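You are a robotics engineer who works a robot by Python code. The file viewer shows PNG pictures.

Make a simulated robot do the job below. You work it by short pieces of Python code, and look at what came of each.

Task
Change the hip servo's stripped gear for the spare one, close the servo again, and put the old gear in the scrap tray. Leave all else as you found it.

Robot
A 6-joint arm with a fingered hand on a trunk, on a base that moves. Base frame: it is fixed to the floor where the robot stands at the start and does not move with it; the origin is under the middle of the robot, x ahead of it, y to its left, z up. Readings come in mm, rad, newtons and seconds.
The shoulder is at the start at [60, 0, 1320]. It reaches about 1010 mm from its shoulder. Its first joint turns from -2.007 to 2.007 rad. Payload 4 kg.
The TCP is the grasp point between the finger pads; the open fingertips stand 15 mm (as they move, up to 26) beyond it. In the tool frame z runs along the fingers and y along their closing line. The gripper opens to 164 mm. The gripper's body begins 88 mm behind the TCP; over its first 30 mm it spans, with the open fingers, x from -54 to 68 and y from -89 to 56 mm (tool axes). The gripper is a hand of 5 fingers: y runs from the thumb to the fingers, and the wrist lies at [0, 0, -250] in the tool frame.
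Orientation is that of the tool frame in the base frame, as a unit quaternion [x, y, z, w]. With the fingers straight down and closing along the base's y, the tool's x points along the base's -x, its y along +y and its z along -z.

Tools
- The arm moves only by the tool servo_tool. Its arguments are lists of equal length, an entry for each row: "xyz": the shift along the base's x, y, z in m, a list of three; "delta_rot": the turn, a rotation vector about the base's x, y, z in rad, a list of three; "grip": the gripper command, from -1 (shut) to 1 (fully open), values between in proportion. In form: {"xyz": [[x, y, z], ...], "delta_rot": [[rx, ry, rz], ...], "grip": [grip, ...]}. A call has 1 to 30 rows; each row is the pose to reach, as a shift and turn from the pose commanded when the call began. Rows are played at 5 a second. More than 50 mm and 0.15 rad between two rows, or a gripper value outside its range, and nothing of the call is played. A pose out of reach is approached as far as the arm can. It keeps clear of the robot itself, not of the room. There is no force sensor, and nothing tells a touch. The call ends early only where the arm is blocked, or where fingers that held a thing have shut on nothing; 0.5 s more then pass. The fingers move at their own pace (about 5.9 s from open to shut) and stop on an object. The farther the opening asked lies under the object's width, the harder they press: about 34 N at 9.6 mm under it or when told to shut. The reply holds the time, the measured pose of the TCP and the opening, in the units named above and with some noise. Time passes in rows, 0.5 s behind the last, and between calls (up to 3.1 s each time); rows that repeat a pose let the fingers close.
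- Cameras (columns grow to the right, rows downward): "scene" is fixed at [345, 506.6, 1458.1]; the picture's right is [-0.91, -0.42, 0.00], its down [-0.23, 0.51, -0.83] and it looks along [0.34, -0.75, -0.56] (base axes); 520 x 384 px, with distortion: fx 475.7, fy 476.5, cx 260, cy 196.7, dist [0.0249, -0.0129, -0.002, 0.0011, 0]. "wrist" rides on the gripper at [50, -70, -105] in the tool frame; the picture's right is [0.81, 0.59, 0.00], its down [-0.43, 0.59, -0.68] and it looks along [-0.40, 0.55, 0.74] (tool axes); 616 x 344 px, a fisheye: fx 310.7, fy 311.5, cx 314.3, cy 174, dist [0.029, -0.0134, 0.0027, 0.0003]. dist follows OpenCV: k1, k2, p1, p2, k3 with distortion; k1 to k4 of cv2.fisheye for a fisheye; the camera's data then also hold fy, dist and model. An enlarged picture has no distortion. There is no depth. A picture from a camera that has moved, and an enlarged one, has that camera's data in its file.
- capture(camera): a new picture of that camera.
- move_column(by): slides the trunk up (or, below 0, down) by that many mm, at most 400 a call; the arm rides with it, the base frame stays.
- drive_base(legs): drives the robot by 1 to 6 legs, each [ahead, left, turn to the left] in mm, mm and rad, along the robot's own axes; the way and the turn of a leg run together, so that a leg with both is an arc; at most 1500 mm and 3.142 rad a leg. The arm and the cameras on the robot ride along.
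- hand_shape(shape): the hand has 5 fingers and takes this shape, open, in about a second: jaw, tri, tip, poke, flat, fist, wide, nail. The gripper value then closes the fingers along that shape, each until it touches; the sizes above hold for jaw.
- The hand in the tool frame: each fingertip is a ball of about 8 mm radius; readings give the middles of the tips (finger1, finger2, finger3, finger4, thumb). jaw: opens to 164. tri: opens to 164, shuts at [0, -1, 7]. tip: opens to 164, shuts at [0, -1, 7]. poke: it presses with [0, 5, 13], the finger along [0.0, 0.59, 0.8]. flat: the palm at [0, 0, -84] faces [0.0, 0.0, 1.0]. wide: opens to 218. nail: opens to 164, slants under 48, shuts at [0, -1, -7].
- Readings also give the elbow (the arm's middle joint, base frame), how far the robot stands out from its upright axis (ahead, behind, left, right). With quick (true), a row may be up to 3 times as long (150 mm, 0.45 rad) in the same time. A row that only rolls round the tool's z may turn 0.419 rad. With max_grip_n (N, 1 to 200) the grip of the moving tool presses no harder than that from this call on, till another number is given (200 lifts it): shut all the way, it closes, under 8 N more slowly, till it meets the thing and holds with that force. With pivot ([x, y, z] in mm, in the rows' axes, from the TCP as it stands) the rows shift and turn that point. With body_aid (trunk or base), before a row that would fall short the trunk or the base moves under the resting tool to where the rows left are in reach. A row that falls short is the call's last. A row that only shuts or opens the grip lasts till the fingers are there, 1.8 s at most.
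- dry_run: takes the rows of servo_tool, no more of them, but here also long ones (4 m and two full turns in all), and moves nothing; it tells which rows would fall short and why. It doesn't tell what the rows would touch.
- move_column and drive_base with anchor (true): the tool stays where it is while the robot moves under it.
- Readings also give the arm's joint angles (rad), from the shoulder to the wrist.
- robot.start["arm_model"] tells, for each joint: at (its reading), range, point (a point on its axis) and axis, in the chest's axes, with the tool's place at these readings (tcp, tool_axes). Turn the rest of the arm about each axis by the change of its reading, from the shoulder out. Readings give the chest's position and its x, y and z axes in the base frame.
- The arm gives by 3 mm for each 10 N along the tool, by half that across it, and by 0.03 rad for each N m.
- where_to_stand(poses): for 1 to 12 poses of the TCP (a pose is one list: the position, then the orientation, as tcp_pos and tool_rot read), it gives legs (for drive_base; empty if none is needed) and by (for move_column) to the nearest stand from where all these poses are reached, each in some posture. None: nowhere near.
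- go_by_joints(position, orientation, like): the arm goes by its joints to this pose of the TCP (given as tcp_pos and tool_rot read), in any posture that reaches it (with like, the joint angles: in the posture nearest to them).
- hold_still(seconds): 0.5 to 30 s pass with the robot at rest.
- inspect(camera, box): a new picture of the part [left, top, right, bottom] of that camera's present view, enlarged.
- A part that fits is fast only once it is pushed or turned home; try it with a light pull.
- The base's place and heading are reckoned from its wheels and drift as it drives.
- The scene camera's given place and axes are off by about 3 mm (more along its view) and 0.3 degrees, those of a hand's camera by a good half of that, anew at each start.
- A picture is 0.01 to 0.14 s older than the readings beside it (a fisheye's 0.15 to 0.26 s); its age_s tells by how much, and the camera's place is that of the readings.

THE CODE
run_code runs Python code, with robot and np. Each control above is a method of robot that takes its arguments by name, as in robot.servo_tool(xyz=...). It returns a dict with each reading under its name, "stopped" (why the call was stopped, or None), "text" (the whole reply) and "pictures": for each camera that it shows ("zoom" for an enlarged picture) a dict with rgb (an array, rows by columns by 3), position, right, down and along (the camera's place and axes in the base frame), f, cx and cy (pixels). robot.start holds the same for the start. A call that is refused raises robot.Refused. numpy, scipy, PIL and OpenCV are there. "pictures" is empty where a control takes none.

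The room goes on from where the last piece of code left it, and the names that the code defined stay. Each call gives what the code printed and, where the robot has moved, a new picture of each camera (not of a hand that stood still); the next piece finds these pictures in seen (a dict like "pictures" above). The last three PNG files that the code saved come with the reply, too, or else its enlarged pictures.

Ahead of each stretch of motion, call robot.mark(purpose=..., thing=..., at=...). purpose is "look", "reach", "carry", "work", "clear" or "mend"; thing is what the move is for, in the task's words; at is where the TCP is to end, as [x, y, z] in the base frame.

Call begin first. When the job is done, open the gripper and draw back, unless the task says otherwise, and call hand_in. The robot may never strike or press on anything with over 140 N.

Request:
begin()

```text
The code runs in /workdir/runs/start0.
time_s: 0.0
tcp_pos: [331.5, -357.3, 1036.5]
tool_rot: [0.0, 1.0, 0.0, 0.0]
opening: 163.7
shape: jaw
fingertips: [[85.0, -27.5, 7.1], [53.0, 73.9, 6.9], [-53.0, 72.3, 7.8], [-84.7, -28.5, 6.6], [-0.3, -89.8, 7.2]]
joint angles: [0.923, 0.497, 0.0, 2.091, 0.0, 0.553, -2.494]
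elbow: [182.0, -162.6, 1610.4]
trunk travel left (down, up): [-848.0, 142.0]
robot x, y, heading: [-3.9, -0.7, -0.005]
stands out: [428.0, 308.0, 308.0, 457.0]
chest position: [0.9, -1.1, 1319.9]
chest axes: [[1.0, 0.0, -0.0007], [0.0, 1.0, 0.0005], [0.0007, -0.0005, 1.0]]
at 0 s; pictures: scene, wrist
```

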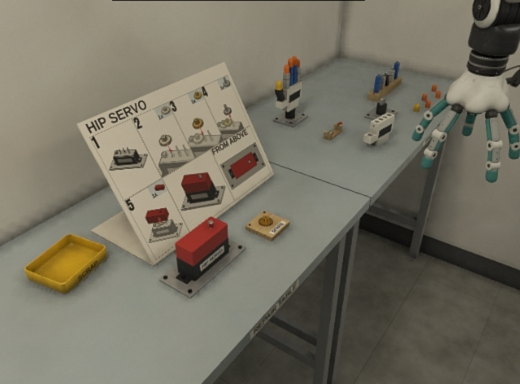

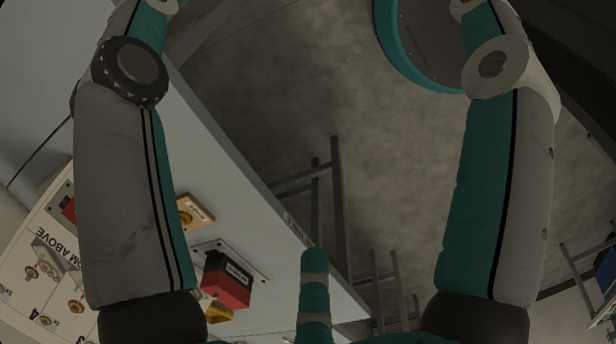

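```python
from PIL import Image
import cv2
def save(p,name,scale=1):
    im=Image.fromarray(np.asarray(p['rgb']).astype('uint8'))
    if scale!=1: im=im.resize((int(im.width*scale),int(im.height*scale)),Image.LANCZOS)
    im.save(name)
print(robot.start.keys())
print(robot.start['arm_model'])
r=robot.inspect(camera='scene',box=[70,55,290,275]);p=r['pictures']['zoom'];save(p,'a.png');print(p['rgb'].shape,{k:v for k,v in p.items() if k!='rgb'})
r=robot.inspect(camera='scene',box=[150,200,260,305]);save(r['pictures']['zoom'],'b.png')
r=robot.inspect(camera='scene',box=[235,195,305,255]);save(r['pictures']['zoom'],'c.png')
print(r['text'])
```

```text
dict_keys(['stopped', 'text', 'time_s', 'tcp_pos', 'tool_rot', 'opening', 'shape', 'fingertips', 'joint angles', 'elbow', 'trunk travel left (down, up)', 'robot x, y, heading', 'stands out', 'chest position', 'chest axes', 'pictures', 'arm_model'])
{'at': [0.92293, 0.49742, 0.0, 2.09021, -0.00017, 0.55397, -2.49373], 'range': [[-1.95477, 1.95477], [-0.31416, 2.70526], [0.0, 0.0], [0.03491, 2.56563], [-2.86234, 2.86234], [-1.41372, 1.41372], [-3.00197, 3.00197]], 'point': [[59.1, 0.7, -99.6], [59.0, 0.7, 0.4], [89.4, -39.5, 93.4], [181.1, -160.6, 292.0], [242.2, -241.4, 202.5], [329.6, -356.8, -31.1], [329.7, -356.8, -101.1]], 'axis': [[0.0007, -0.0005, -1.0], [0.7974, 0.6035, 0.0003], [0.0, 0.0, 0.0], [0.7974, 0.6035, 0.0003], [0.318, -0.4199, -0.85], [0.7973, 0.6036, 0.0002], [0.0006, -0.0006, -1.0]], 'slides': [False, False, False, False, False, False, False], 'tcp': [329.8, -356.9, -281.1], 'tool_axes': [[-1.0, -0.0001, -0.0006], [-0.0001, 1.0, -0.0006], [0.0006, -0.0006, -1.0]]}
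(385, 520, 3) {'position': array([ 345. ,  506.6, 1458.1]), 'right': array([-0.9096, -0.4156,  0.    ]), 'down': array([-0.2348,  0.5138, -0.8252]), 'along': array([ 0.3429, -0.7505, -0.5649]), 'f': 836.7, 'cx': 400.3, 'cy': 247.6, 'age_s': 0.109}
6.43 times; it has an f, cx and cy of its own
at 0 s; pictures: a.png, b.png, c.png
```

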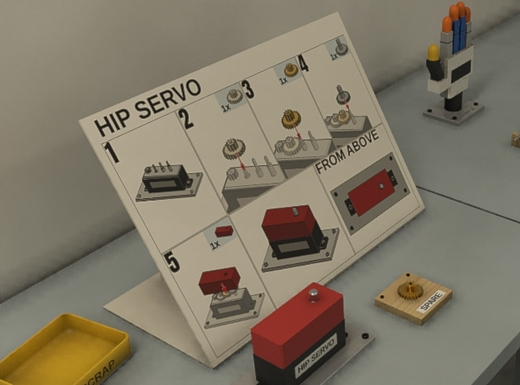

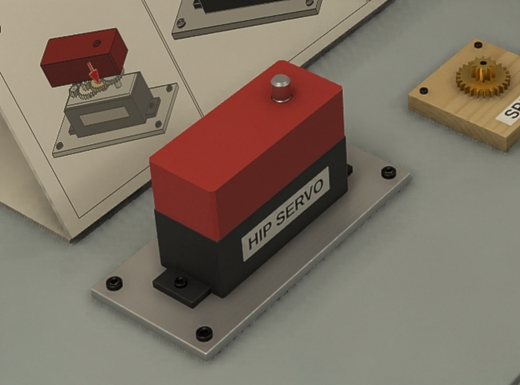

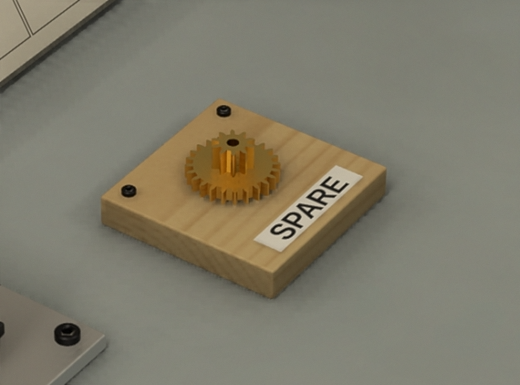

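```python
r=robot.inspect(camera='scene',box=[95,110,195,185]);save(r['pictures']['zoom'],'a.png',2)
r=robot.inspect(camera='scene',box=[165,70,255,160]);save(r['pictures']['zoom'],'b.png',2)
r=robot.inspect(camera='scene',box=[130,165,230,250]);save(r['pictures']['zoom'],'c.png',2)
```

```text
at 0 s; pictures: a.png, b.png, c.png
```

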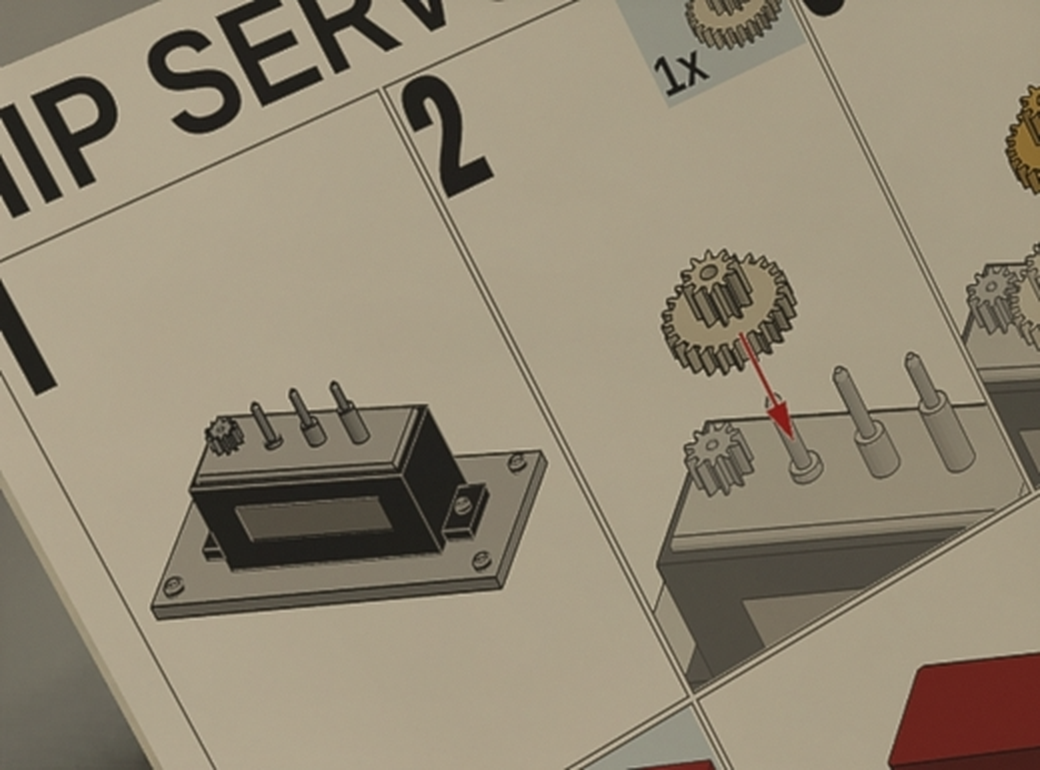

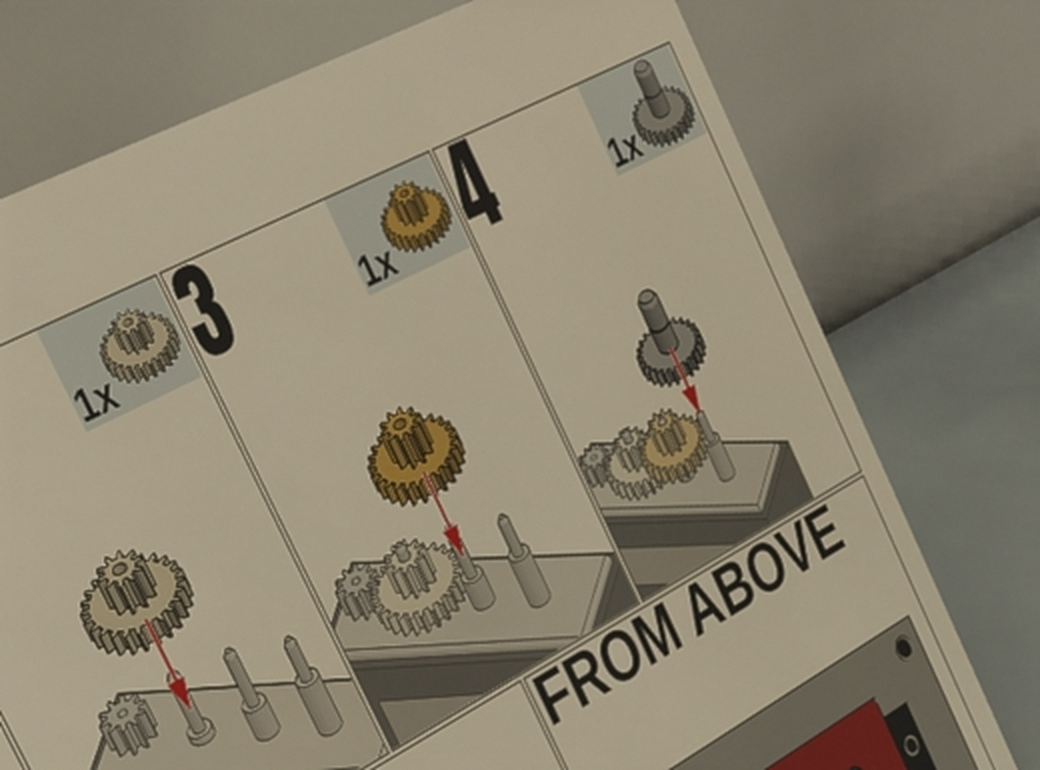

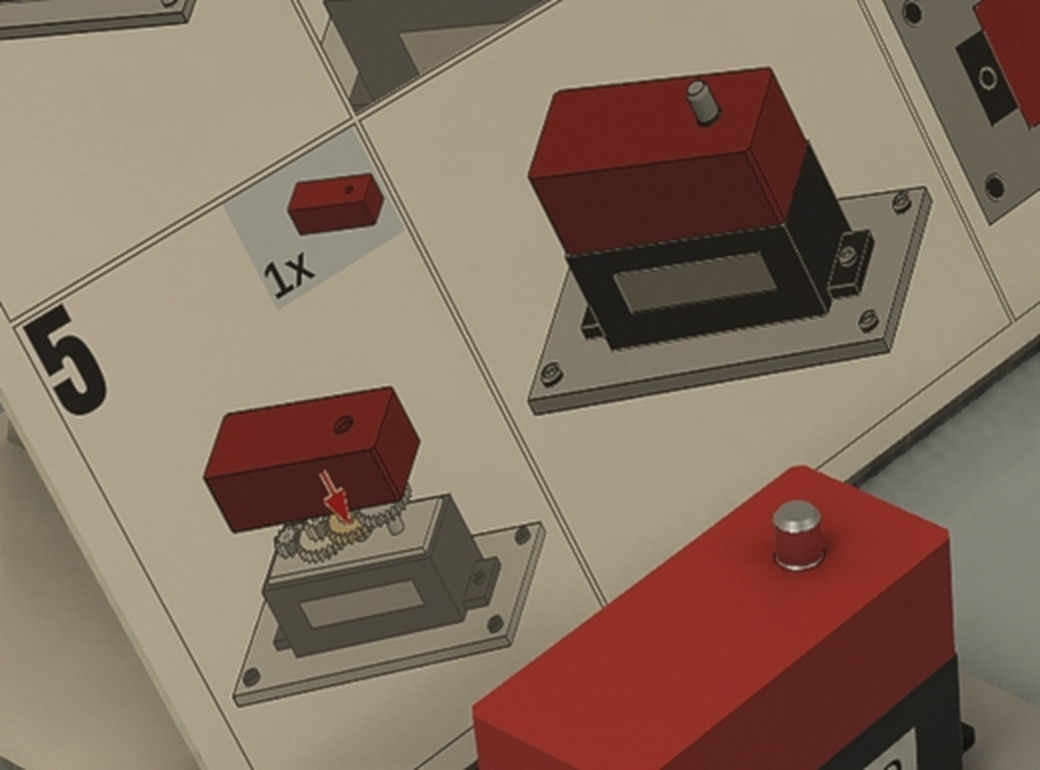

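```python
Z={}
def zoom(cam,box,name,scale=2):
    r=robot.inspect(camera=cam,box=[int(b) for b in box]);p=r['pictures']['zoom'];p['scale']=scale;p['tcp']=np.array(r.get('tcp_pos',[0,0,0]));Z[name]=p;save(p,name+'.png',scale);return p
def ray(p,u,v):
    s=p.get('scale',1)
    u=(u+.5)/s-.5;v=(v+.5)/s-.5
    d=np.array(p['right'])*(u-p['cx'])/p['f']+np.array(p['down'])*(v-p['cy'])/p.get('fy',p['f'])+np.array(p['along'])
    return np.array(p['position'],float),d/np.linalg.norm(d)
def proj(p,X):
    s=p.get('scale',1)
    d=np.asarray(X,float)-np.array(p['position']);z=d@p['along']
    u=p['cx']+p['f']*(d@p['right'])/z;v=p['cy']+p.get('fy',p['f'])*(d@p['down'])/z
    return np.stack([(u+.5)*s-.5,(v+.5)*s-.5],-1)
def atz(p,u,v,z):
    o,d=ray(p,u,v);return o+d*(z-o[2])/d[2]
def tri(rays):
    A=np.zeros((3,3));b=np.zeros(3)
    for o,d in rays:
        M=np.eye(3)-np.outer(d,d);A+=M;b+=M@o
    X=np.linalg.solve(A,b)
    return X,[np.linalg.norm((np.eye(3)-np.outer(d,d))@(X-o)) for o,d in rays]
np.set_printoptions(precision=2,suppress=True)
p=zoom('wrist',[170,225,290,325],'w0');print({k:v for k,v in p.items() if k!='rgb'},p['rgb'].shape)
p=zoom('wrist',[160,180,240,240],'w1')
p=zoom('scene',[150,205,255,305],'s0');print({k:v for k,v in p.items() if k!='rgb'})
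print({k:v for k,v in robot.start['pictures']['wrist'].items() if k!='rgb'})
```

```text
{'position': array([ 280.9, -426. , 1141.1]), 'right': array([-0.81,  0.59,  0.  ]), 'down': array([0.43, 0.6 , 0.68]), 'along': array([ 0.4 ,  0.55, -0.74]), 'f': 1330.9, 'cx': 721.1, 'cy': -178.6, 'age_s': 0.239, 'scale': 2, 'tcp': array([0, 0, 0])} (616, 616, 3)
{'position': array([ 345. ,  506.6, 1458.1]), 'right': array([-0.91, -0.42,  0.  ]), 'down': array([-0.23,  0.51, -0.83]), 'along': array([ 0.34, -0.75, -0.56]), 'f': 1835.2, 'cx': 481.8, 'cy': -32.0, 'age_s': 0.109, 'scale': 2, 'tcp': array([0, 0, 0])}
{'position': array([ 280.9, -426. , 1141.1]), 'right': array([-0.81,  0.59,  0.  ]), 'down': array([0.43, 0.6 , 0.68]), 'along': array([ 0.4 ,  0.55, -0.74]), 'f': 310.7, 'cx': 314.3, 'cy': 174.0, 'fy': 311.5, 'dist': array([ 0.03, -0.01,  0.  ,  0.  ]), 'model': 'fisheye', 'age_s': 0.239}
at 0 s; pictures: w0.png, w1.png, s0.png
```

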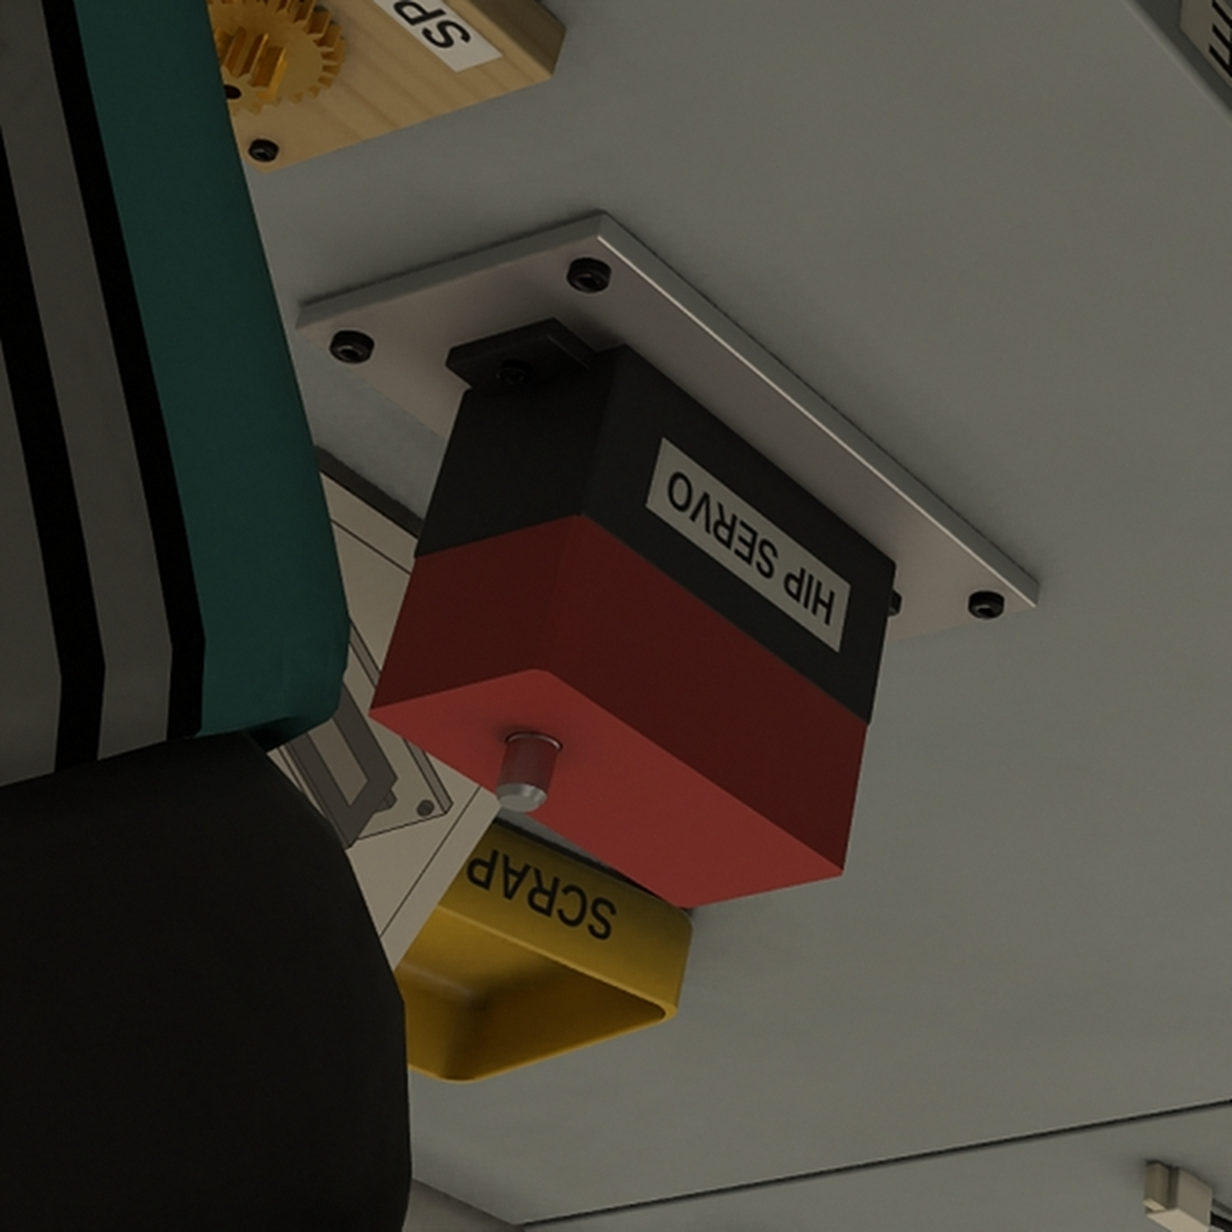

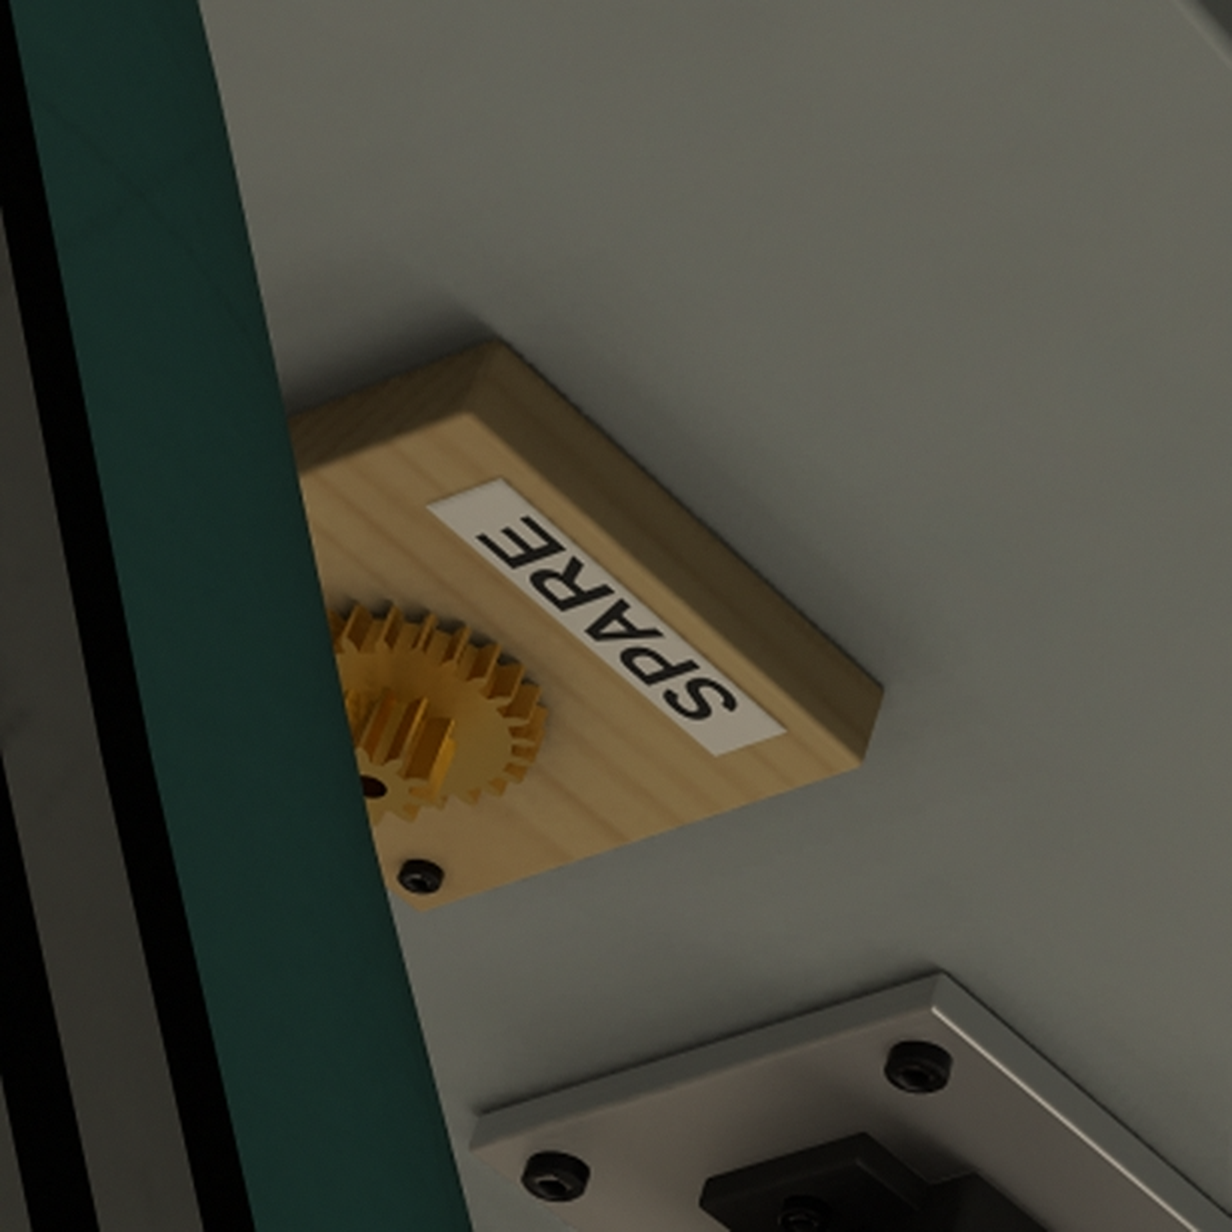

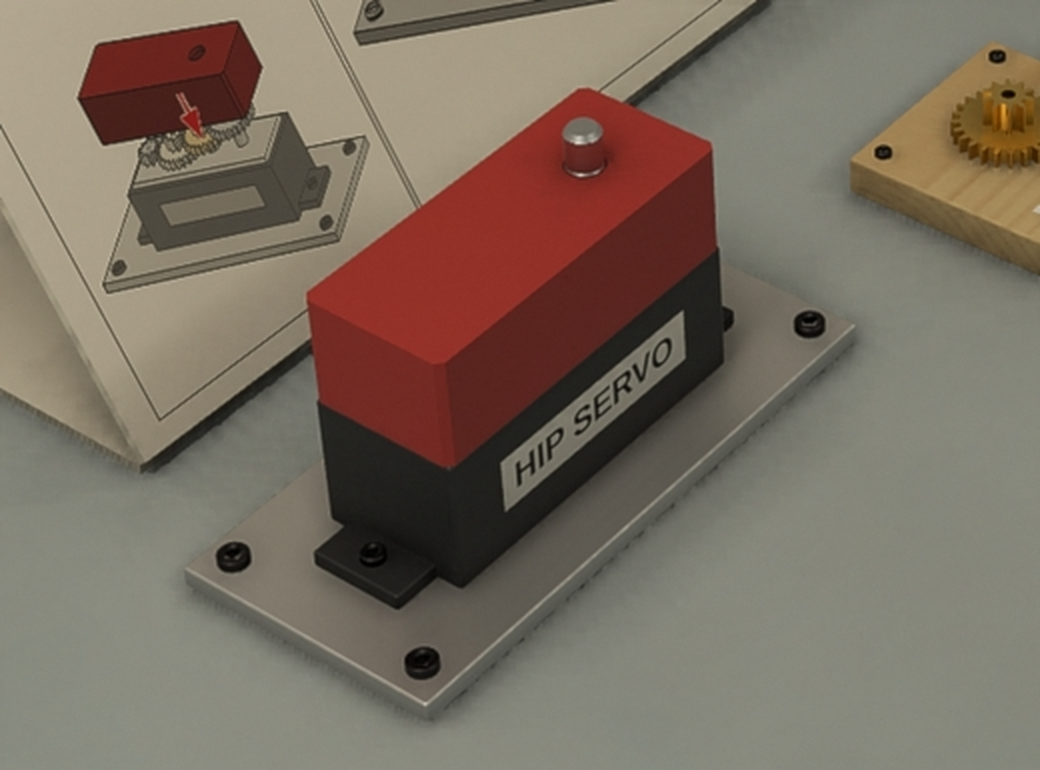

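```python
np.set_printoptions(precision=2,suppress=True)
pairs={'shaft':((582,130),(521,796)),'plate_n-':((856,326),(600,235)),'plate_n+':((427,706),(1037,604)),'bolt-':((809,319),(589,280)),'bolt+':((422,657),(986,609)),
'lTL':((502,462),(838,650)),'lTR':((684,310),(646,507)),'lBR':((686,359),(663,438)),'lBL':((505,511),(850,584)),'cov-':((712,146),(540,668)),'cov+':((443,366),(843,874)),
'covb-':((717,248),(582,515)),'covb+':((450,468),(867,722)),'covf-':((586,85),(369,714)),'sparehole':((1008,94),(231,92)),'sparebolt':((883,150),(263,153))}
for k,(a,b) in pairs.items():
    print(k,*tri([ray(Z['s0'],*a),ray(Z['w0'],*b)]))
p=zoom('scene',[238,200,302,248],'s1')
p=zoom('scene',[10,215,130,305],'s2')
p=zoom('scene',[400,60,520,200],'s3')
```

```text
shaft [ 731.9  -110.96  907.73] [np.float64(2.0125716725895715), np.float64(2.0125716725897758)]
plate_n- [ 682.42 -159.91  824.29] [np.float64(2.3995001402941933), np.float64(2.3995001402942053)]
plate_n+ [713.43   5.51 824.51] [np.float64(1.8209945085653363), np.float64(1.8209945085652683)]
bolt- [ 692.62 -153.25  827.68] [np.float64(1.8787486231223058), np.float64(1.8787486231222357)]
bolt+ [720.44  -4.54 828.04] [np.float64(1.5694186326346073), np.float64(1.5694186326345292)]
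lTL [721.31 -46.68 854.9 ] [np.float64(1.8659544579025542), np.float64(1.8659544579025216)]
lTR [ 708.34 -114.91  855.23] [np.float64(2.274488721210715), np.float64(2.2744887212107523)]
lBR [ 708.47 -114.63  839.1 ] [np.float64(2.348450115522701), np.float64(2.3484501155228745)]
lBL [721.57 -46.32 839.02] [np.float64(1.8353931400436971), np.float64(1.8353931400438268)]
cov- [ 706.93 -131.16  896.78] [np.float64(2.226722335581857), np.float64(2.2267223355818535)]
cov+ [724.72 -31.11 897.33] [np.float64(2.534506225416735), np.float64(2.534506225416708)]
covb- [ 706.76 -130.58  864.54] [np.float64(2.403060901145152), np.float64(2.4030609011452886)]
covb+ [725.57 -31.15 864.26] [np.float64(1.8011895113235916), np.float64(1.8011895113234602)]
covf- [ 747.32 -139.17  897.7 ] [np.float64(2.021054921988787), np.float64(2.021054921988693)]
sparehole [ 676.33 -245.42  844.75] [np.float64(2.328801853459888), np.float64(2.3288018534598196)]
sparebolt [ 704.12 -222.45  832.16] [np.float64(2.237310542923304), np.float64(2.2373105429232876)]
at 0 s; pictures: s1.png, s2.png, s3.png
```

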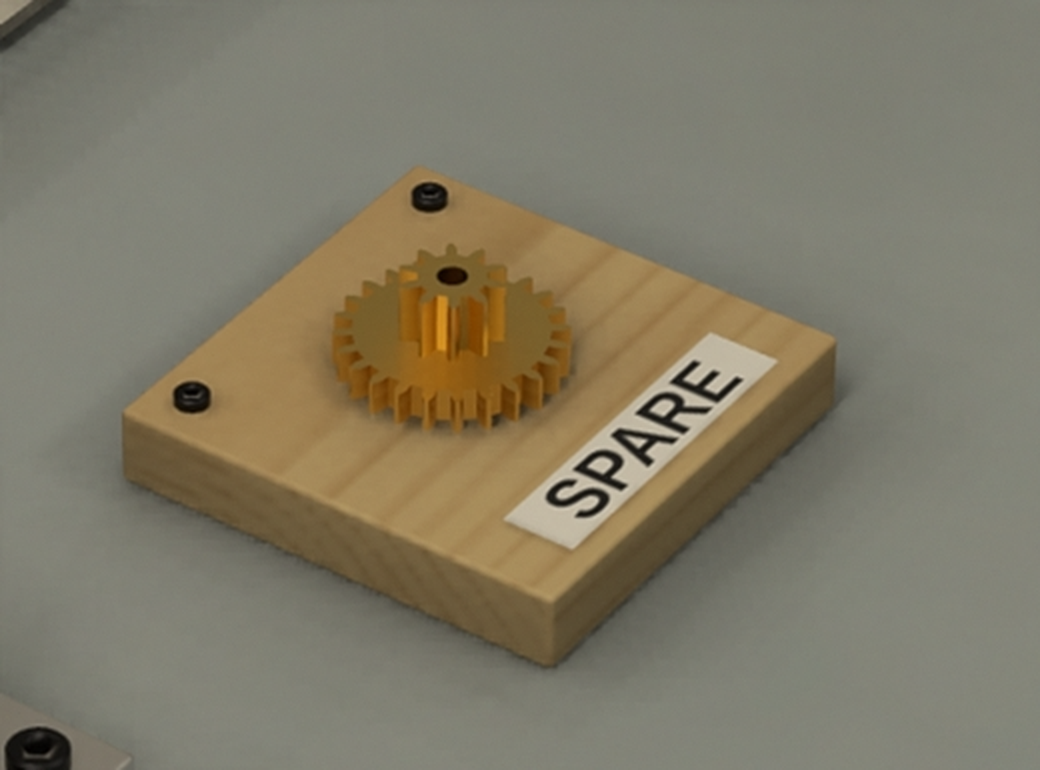

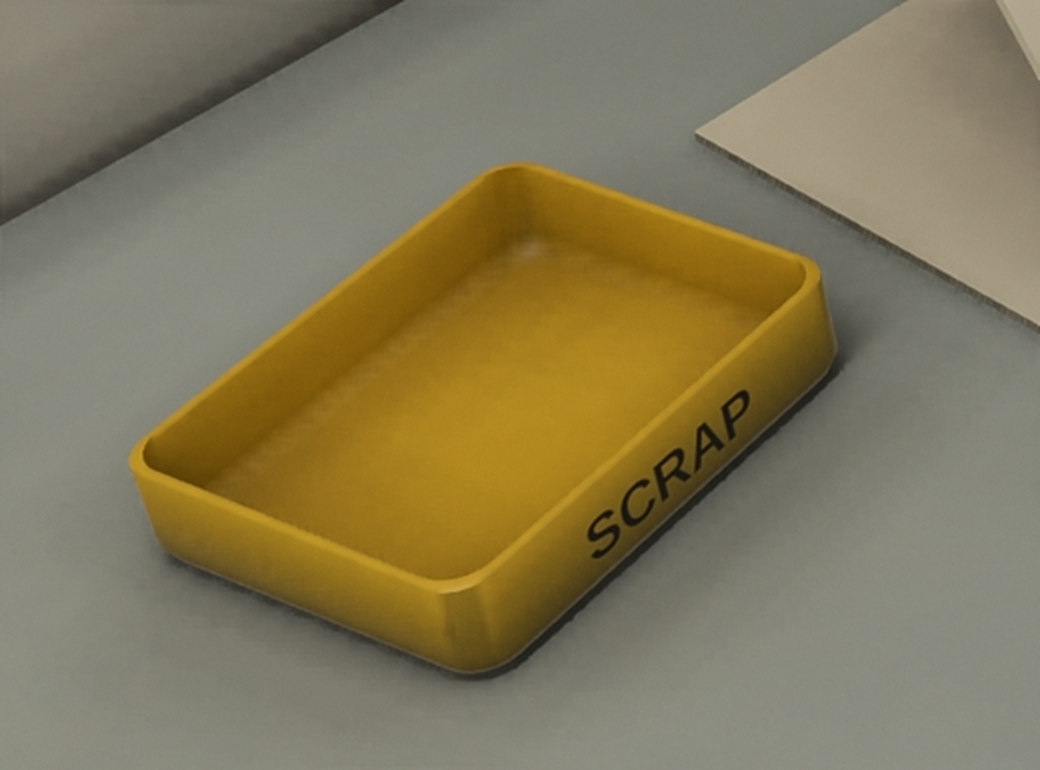

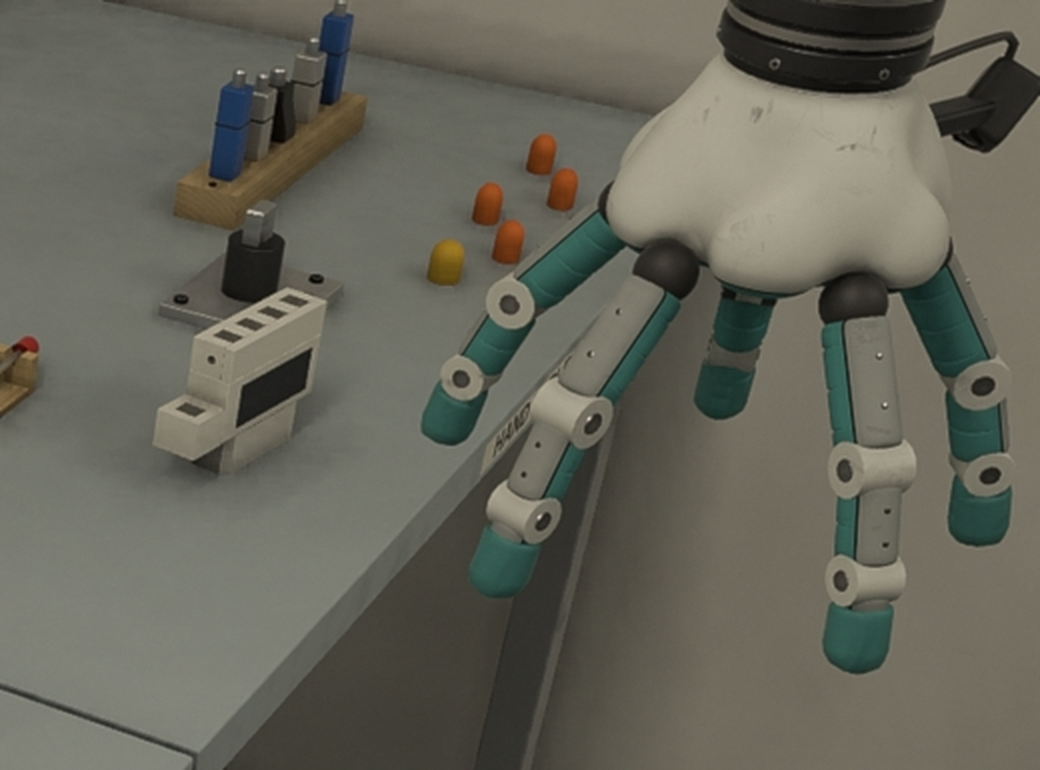

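```python
from scipy.spatial.transform import Rotation as Rot
print('tray',[atz(Z['s2'],*a,842) for a in [(515,160),(826,265),(455,598),(125,462)]])
print('card base',atz(Z['s0'],140,470,820),atz(Z['s0'],765,5,820))
S=robot.start['pictures']['scene']
for n,a in {'cardBR':(274,177),'edge1':(369,199),'edge2':(205,383),'foot':(91,231)}.items(): print(n,atz(S,*a,820))
for z in (1000,1030,1060): print(z,atz(S,78,123,z),atz(S,223,63,z))
print('block',[atz(Z['s1'],*a,830) for a in [(418,165),(836,340),(553,601),(122,412)]])
for i in range(4):
    r=robot.capture(camera='wrist');p=r['pictures']['wrist'];print(p['position'],p['along']*1000,p['right']*1000)
print(r.keys(),r['text'])
def Rdown(az):
    y=np.array([np.cos(az),np.sin(az),0]);z=np.array([0,0,-1.]);return Rot.from_matrix(np.c_[np.cross(y,z),y,z])
q=Rdown(np.radians(-10.6)).as_quat()
print(robot.where_to_stand(poses=[[737,-85,890,*q],[737,-85,980,*q],[676,-245,845,*q],[690,80,840,*q]])['text'])
print(robot.where_to_stand(poses=[[737,-85,890,*q],[737,-85,980,*q],[676,-245,845,*q],[930,50,850,*q]])['text'])
```

```text
tray [array([1019.02,  -26.78,  842.  ]), array([925.71, -26.84, 842.  ]), array([925.76,  91.53, 842.  ]), array([1021.47,   89.71,  842.  ])]
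card base [822.99 -36.15 820.  ] [ 771.49 -283.32  820.  ]
cardBR [ 736.72 -435.88  820.  ]
edge1 [ 494.57 -439.25  820.  ]
edge2 [601.14 146.   820.  ]
foot [1008.5   -71.77  820.  ]
1000 [1106.87 -196.33 1000.  ] [1003.97 -678.42 1000.  ]
1030 [1056.98 -150.3  1030.  ] [ 960.81 -600.82 1030.  ]
1060 [1007.09 -104.26 1060.  ] [ 917.66 -523.21 1060.  ]
block [array([ 696.46, -282.21,  830.  ]), array([ 628.6 , -269.03,  830.  ]), array([ 641.37, -202.16,  830.  ]), array([ 709.43, -214.7 ,  830.  ])]
[ 280.9 -426.  1141.1] [ 397.4  547.5 -736.4] [-808.8  588.2    0.7]
[ 280.9 -426.  1141.1] [ 397.4  547.5 -736.4] [-808.8  588.2    0.7]
[ 280.9 -426.  1141.1] [ 397.4  547.5 -736.4] [-808.8  588.2    0.7]
[ 280.9 -426.  1141.1] [ 397.4  547.5 -736.4] [-808.8  588.2    0.7]
dict_keys(['stopped', 'text', 'taken', 'pictures']) taken
legs: [[75.0, 0.0, 0.0]]
by: -100.0
legs: [[300.0, 0.0, 0.0]]
by: 0.0
at 0 s; pictures: scene, wrist
```

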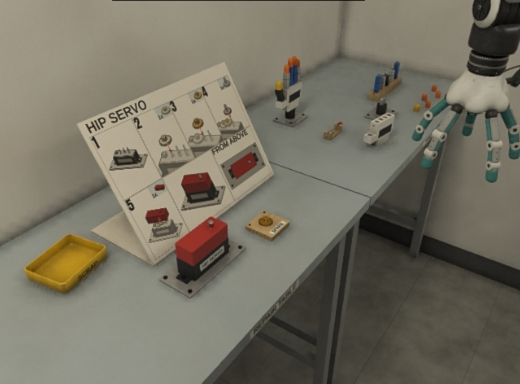

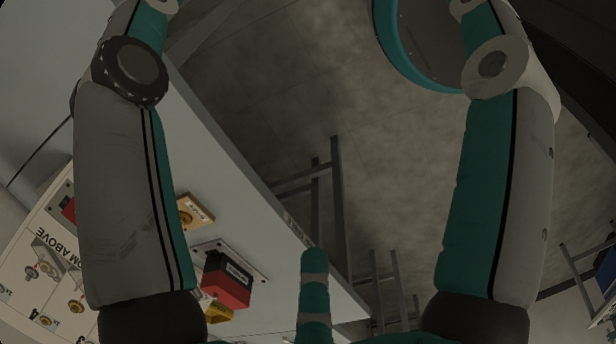

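```python
LOG=[]
def show(r):
    LOG.append(r)
    print('t',r['time_s'],'stopped',r['stopped'],'tcp',r['tcp_pos'],'rot',r['tool_rot'],'open',r['opening'])
    print(' tips',r['fingertips'],'\n joints',r['joint angles'],'base',r['robot x, y, heading'],'chest',r['chest position'])
robot.mark(purpose='reach',thing="hip servo's cover",at=[739,-86,898])
r=robot.hand_shape(shape='tri');show(r)
r=robot.drive_base(legs=[[220,0,0]]);show(r);print(r['text'])
```

```text
t 0.9 stopped None tcp [331.9, -357.0, 1036.8] rot [0.0, 1.0, 0.001, -0.001] open 163.7
 tips [[108.7, -35.3, -6.8], [53.0, 73.9, 6.9], [-53.0, 72.3, 7.8], [-108.7, -34.5, -6.8], [-0.3, -89.8, 7.2]] 
 joints [0.922, 0.497, 0.0, 2.089, 0.0, 0.555, -2.492] base [-3.9, -0.7, -0.005] chest [0.9, -1.1, 1319.9]
t 2.7 stopped None tcp [558.2, -353.7, 1036.0] rot [-0.004, 1.0, 0.0, -0.001] open 164.1
 tips [[112.8, -36.1, -12.0], [53.0, 73.9, 6.9], [-53.0, 72.3, 7.8], [-112.7, -36.4, -10.4], [-0.3, -89.8, 7.2]] 
 joints [0.927, 0.496, 0.0, 2.093, 0.0, 0.553, -2.498] base [221.2, 2.1, 0.007] chest [228.2, 0.8, 1318.7]
time_s: 2.7
tcp_pos: [558.2, -353.7, 1036.0]
tool_rot: [-0.004, 1.0, 0.0, -0.001]
opening: 164.1
shape: tri
fingertips: [[112.8, -36.1, -12.0], [53.0, 73.9, 6.9], [-53.0, 72.3, 7.8], [-112.7, -36.4, -10.4], [-0.3, -89.8, 7.2]]
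joint angles: [0.927, 0.496, 0.0, 2.093, 0.0, 0.553, -2.498]
elbow: [406.9, -157.3, 1608.8]
trunk travel left (down, up): [-848.0, 142.0]
robot x, y, heading: [221.2, 2.1, 0.007]
stands out: [458.0, 316.0, 308.0, 457.0]
chest position: [228.2, 0.8, 1318.7]
chest axes: [[1.0, 0.0087, -0.0031], [-0.0087, 1.0, 0.0005], [0.0031, -0.0005, 1.0]]
at 3 s; pictures: scene, wrist
```

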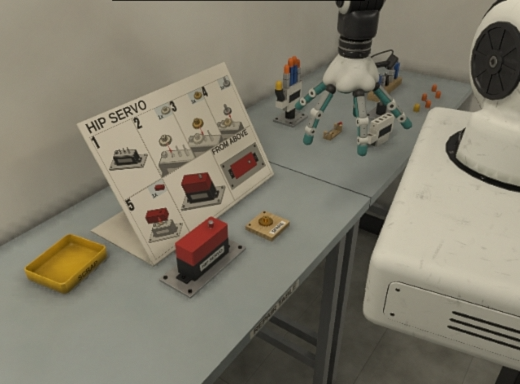

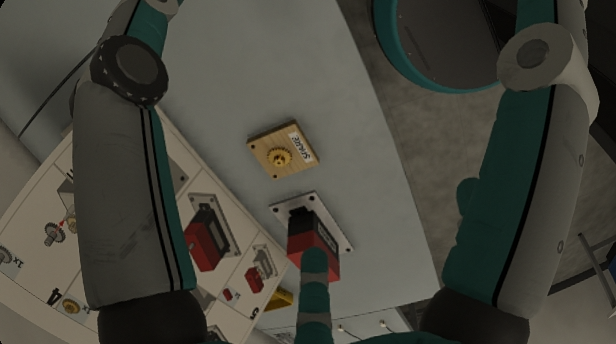

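```python
p=zoom('wrist',[240,108,326,194],'w2');print(p['position'],p['along']*1000,p['right']*1000)
p=zoom('wrist',[260,185,360,285],'w3')
```

```text
[ 508.1 -423.1 1140.6] [ 391.1  552.4 -736.1] [-814.6  580.     2.5]
at 3 s; pictures: w2.png, w3.png
```

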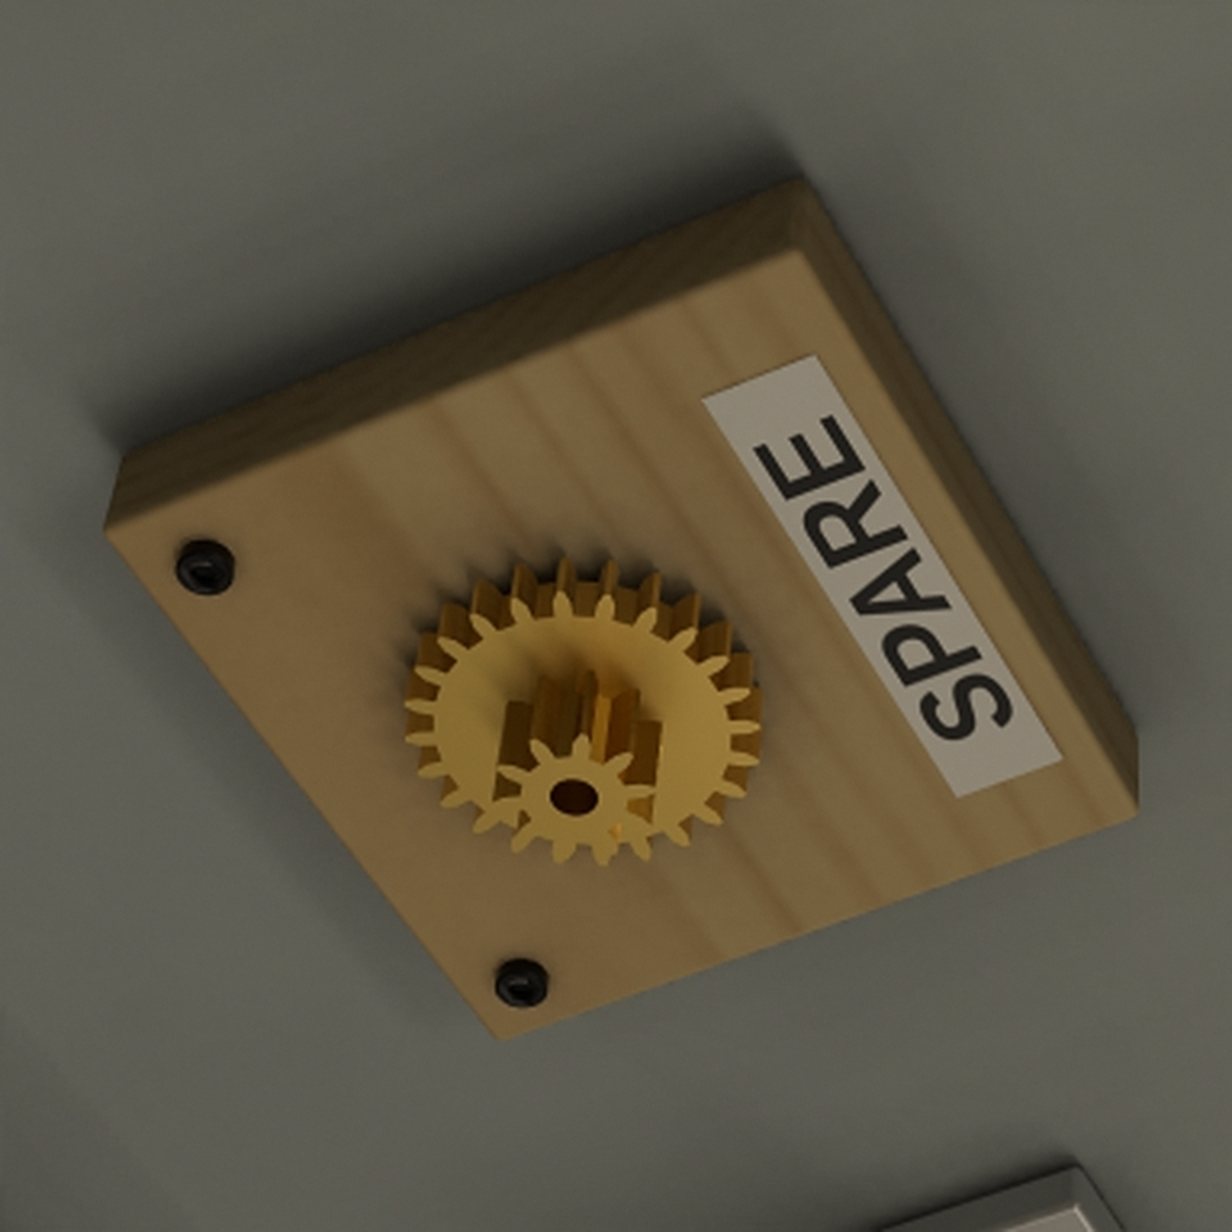

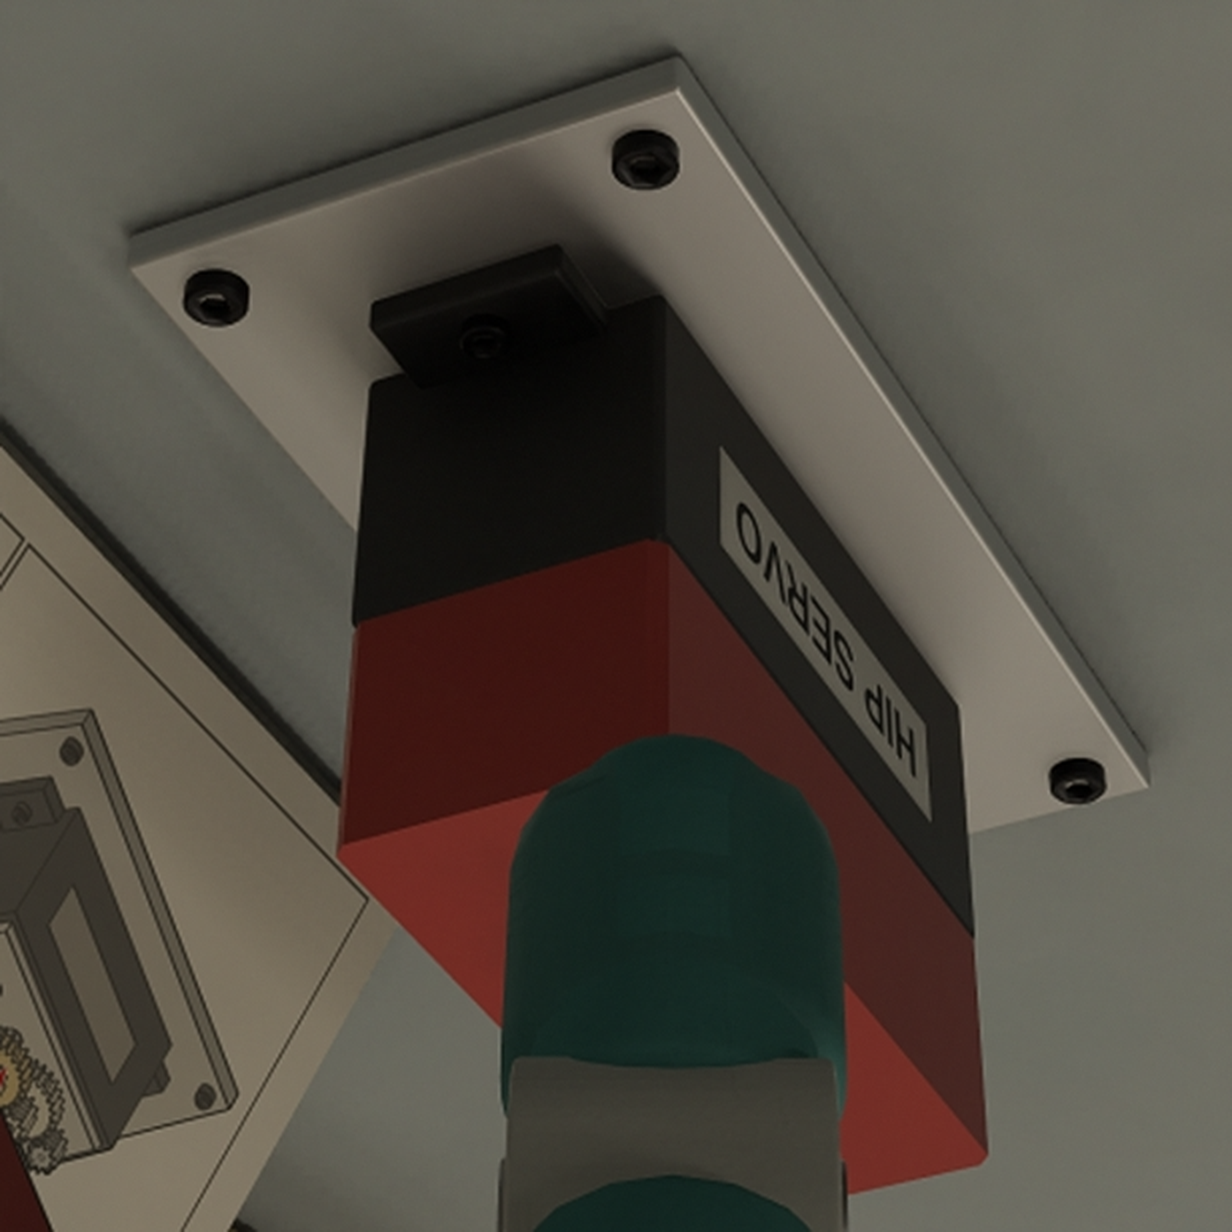

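```python
for k,(a,b) in {'plate_n-':((856,326),(679,91)),'plate_n+':((427,706),(1149,786)),'lTL':((502,462),(932,822)),'lTR':((684,310),(720,546)),'lBR':((686,359),(721,447)),'lBL':((505,511),(925,726))}.items():
    print(k,*tri([ray(Z['s0'],*a),ray(Z['w3'],*b)]))
for k,(a,b) in {'hole':((452,275),(574,797)),'l1':((711,333),(703,400)),'l2':((778,360),(815,355)),'l3':((572,549),(1062,758)),'l4':((504,520),(957,797))}.items():
    print(k,*tri([ray(Z['s1'],*a),ray(Z['w2'],*b)]))
AZ=np.radians(-10.6)
V=np.array([np.cos(AZ),np.sin(AZ),0]);U=np.array([-np.sin(AZ),np.cos(AZ),0]);K=np.array([0,0,1.])
g_of=lambda o: float(np.clip(o/82-1,-1,1))
cmd={'p':np.array(LOG[-1]['tcp_pos']),'R':Rot.from_quat(LOG[-1]['tool_rot']),'g':1.0}
from scipy.interpolate import CubicSpline
def rows_for(P,Rs,G):
    return dict(xyz=[((np.array(p)-cmd['p'])/1000).tolist() for p in P],delta_rot=[(R*cmd['R'].inv()).as_rotvec().tolist() for R in Rs],grip=[float(g) for g in G])
def plan(way,R=None,g=None,step=35,n=None,ease=True):
    pts=np.array([cmd['p']]+[np.array(w,float) for w in way]);R=cmd['R'] if R is None else R;g=cmd['g'] if g is None else g
    s=np.r_[0,np.cumsum(np.linalg.norm(np.diff(pts,axis=0),axis=1))];rv=(R*cmd['R'].inv()).as_rotvec()
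    k=1.3 if ease else 1
    if n is None: n=int(max(1,np.ceil(k*s[-1]/step),np.ceil(k*np.linalg.norm(rv)/0.145)))
    t=np.arange(1,n+1)/n
    if ease: t=t-0.3*np.sin(2*np.pi*t)/(2*np.pi)
    P=[np.array([np.interp(x*s[-1],s,pts[:,i]) for i in range(3)]) for x in t]
    return P,[Rot.from_rotvec(rv*x)*cmd['R'] for x in t],[g]*n
def play(P,Rs,G,**kw):
    r=robot.servo_tool(**rows_for(P,Rs,G),**kw)
    cmd.update(p=np.array(P[-1]),R=Rs[-1],g=G[-1]);show(r)
    print(' cmd',cmd['p'],'err',np.array(r['tcp_pos'])-cmd['p'],'roterr mrad',(Rot.from_quat(r['tool_rot'])*cmd['R'].inv()).as_rotvec()*1000)
    if r['stopped']: print(r['text'])
    return r
PL=plan([[715,-85,975]],R=Rdown(AZ),g=g_of(80),step=40)
print(len(PL[0]),robot.dry_run(**rows_for(*PL))['text'])
```

```text
plate_n- [ 687.04 -159.34  826.44] [np.float64(7.312194051253334), np.float64(7.312194051253358)]
plate_n+ [717.7    5.53 826.51] [np.float64(6.426758127745563), np.float64(6.426758127745388)]
lTL [725.36 -46.69 857.1 ] [np.float64(6.367066704371958), np.float64(6.367066704372162)]
lTR [ 712.78 -115.08  857.11] [np.float64(6.900551694977346), np.float64(6.900551694977264)]
lBR [ 712.75 -114.5   841.07] [np.float64(6.883966071536889), np.float64(6.883966071537025)]
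lBL [725.69 -46.29 841.2 ] [np.float64(6.389579473072197), np.float64(6.389579473072239)]
hole [ 681.03 -245.22  846.69] [np.float64(7.254127085283892), np.float64(7.254127085283716)]
l1 [ 651.72 -264.55  832.46] [np.float64(7.521243062022486), np.float64(7.521243062022689)]
l2 [ 641.18 -262.56  832.36] [np.float64(7.446388999743756), np.float64(7.4463889997435615)]
l3 [ 650.25 -213.88  832.41] [np.float64(7.273999913296217), np.float64(7.273999913296457)]
l4 [ 660.77 -215.85  832.54] [np.float64(7.353756647783069), np.float64(7.353756647782859)]
16 every row is in reach
fingertips at the last pose, as now bent (base frame): [[699.0, 33.0, 988.0], [795.0, -46.0, 970.0], [775.0, -151.0, 970.0], [657.0, -190.0, 988.0], [625.0, -69.0, 970.0]]
at 3 s; pictures: scene, wrist
```

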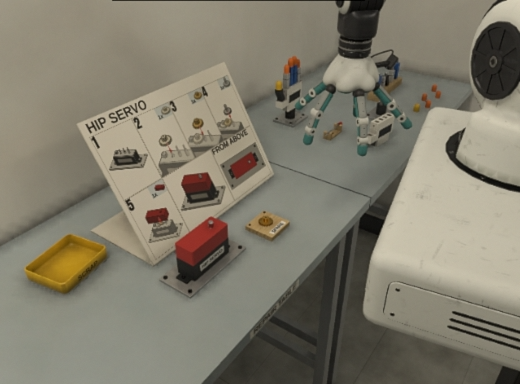

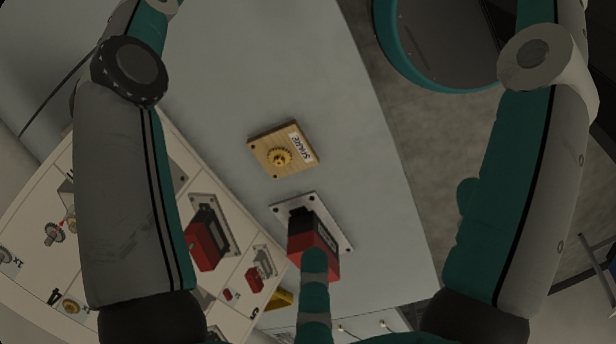

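```python
print(atz(Z['w3'],679,91,824.5),atz(Z['w3'],1149,786,824.5))
robot.mark(purpose='reach',thing="hip servo's cover",at=[745,-88,960])
r=play(*plan([[745,-88,960]],R=Rdown(AZ),g=g_of(80),step=40))
```

```text
[ 696.71 -154.87  824.5 ] [726.89  12.67 824.5 ]
t 7.1 stopped None tcp [743.6, -87.3, 961.7] rot [0.768, 0.64, 0.0, -0.001] open 79.3
 tips [[113.2, -37.2, -11.1], [28.1, 38.5, 7.1], [-28.0, 39.3, 7.6], [-113.5, -36.9, -11.1], [-0.8, -47.9, 6.8]] 
 joints [0.201, 0.71, 0.0, 1.988, -0.002, 0.445, -0.009] base [222.1, 1.6, 0.005] chest [224.2, 1.4, 1319.2]
 cmd [745. -88. 960.] err [-1.4  0.7  1.7] roterr mrad [1.54 1.28 3.69]
at 7 s; pictures: scene, wrist
```

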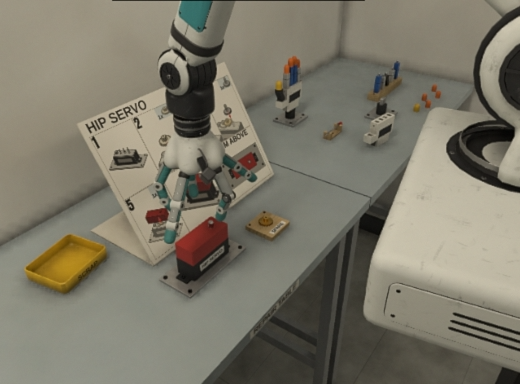

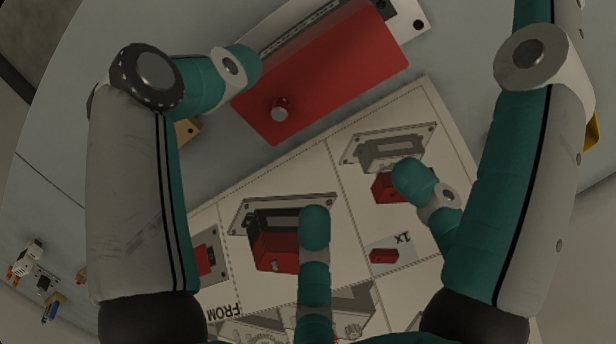

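```python
def zoom(cam,box,name,scale=2):
    r=robot.inspect(camera=cam,box=[int(b) for b in box]);p=r['pictures']['zoom'];p['scale']=scale
    p['read']=LOG[-1];p['cmdp']=cmd['p'].copy();p['cmdR']=cmd['R'];p['cam']=cam;p['k']=len(LOG);Z[name]=p;save(p,name+'.png',scale);return p
p=zoom('wrist',[220,0,440,160],'w4');print(p['position'],p['along']*1000,p['right']*1000,p['f'],p['cx'],p['cy'],p['rgb'].shape)
Rt=Rot.from_quat(r['tool_rot']);print(np.array(r['tcp_pos'])+Rt.apply([50,-70,-105]),Rt.inv().apply(p['along'])*1000,Rt.inv().apply(p['right'])*1000)
p=zoom('scene',[140,140,290,300],'s4')
```

```text
[ 684.1  -24.1 1068. ] [ 466.4 -492.5 -734.8] [724.7 689.1  -1.9] 746.9 259.8 570.5 (616, 616, 3)
[ 683.9   -25.66 1066.87] [-401.26  548.69  733.44] [808.48 588.56   2.03]
at 7 s; pictures: w4.png, s4.png
```

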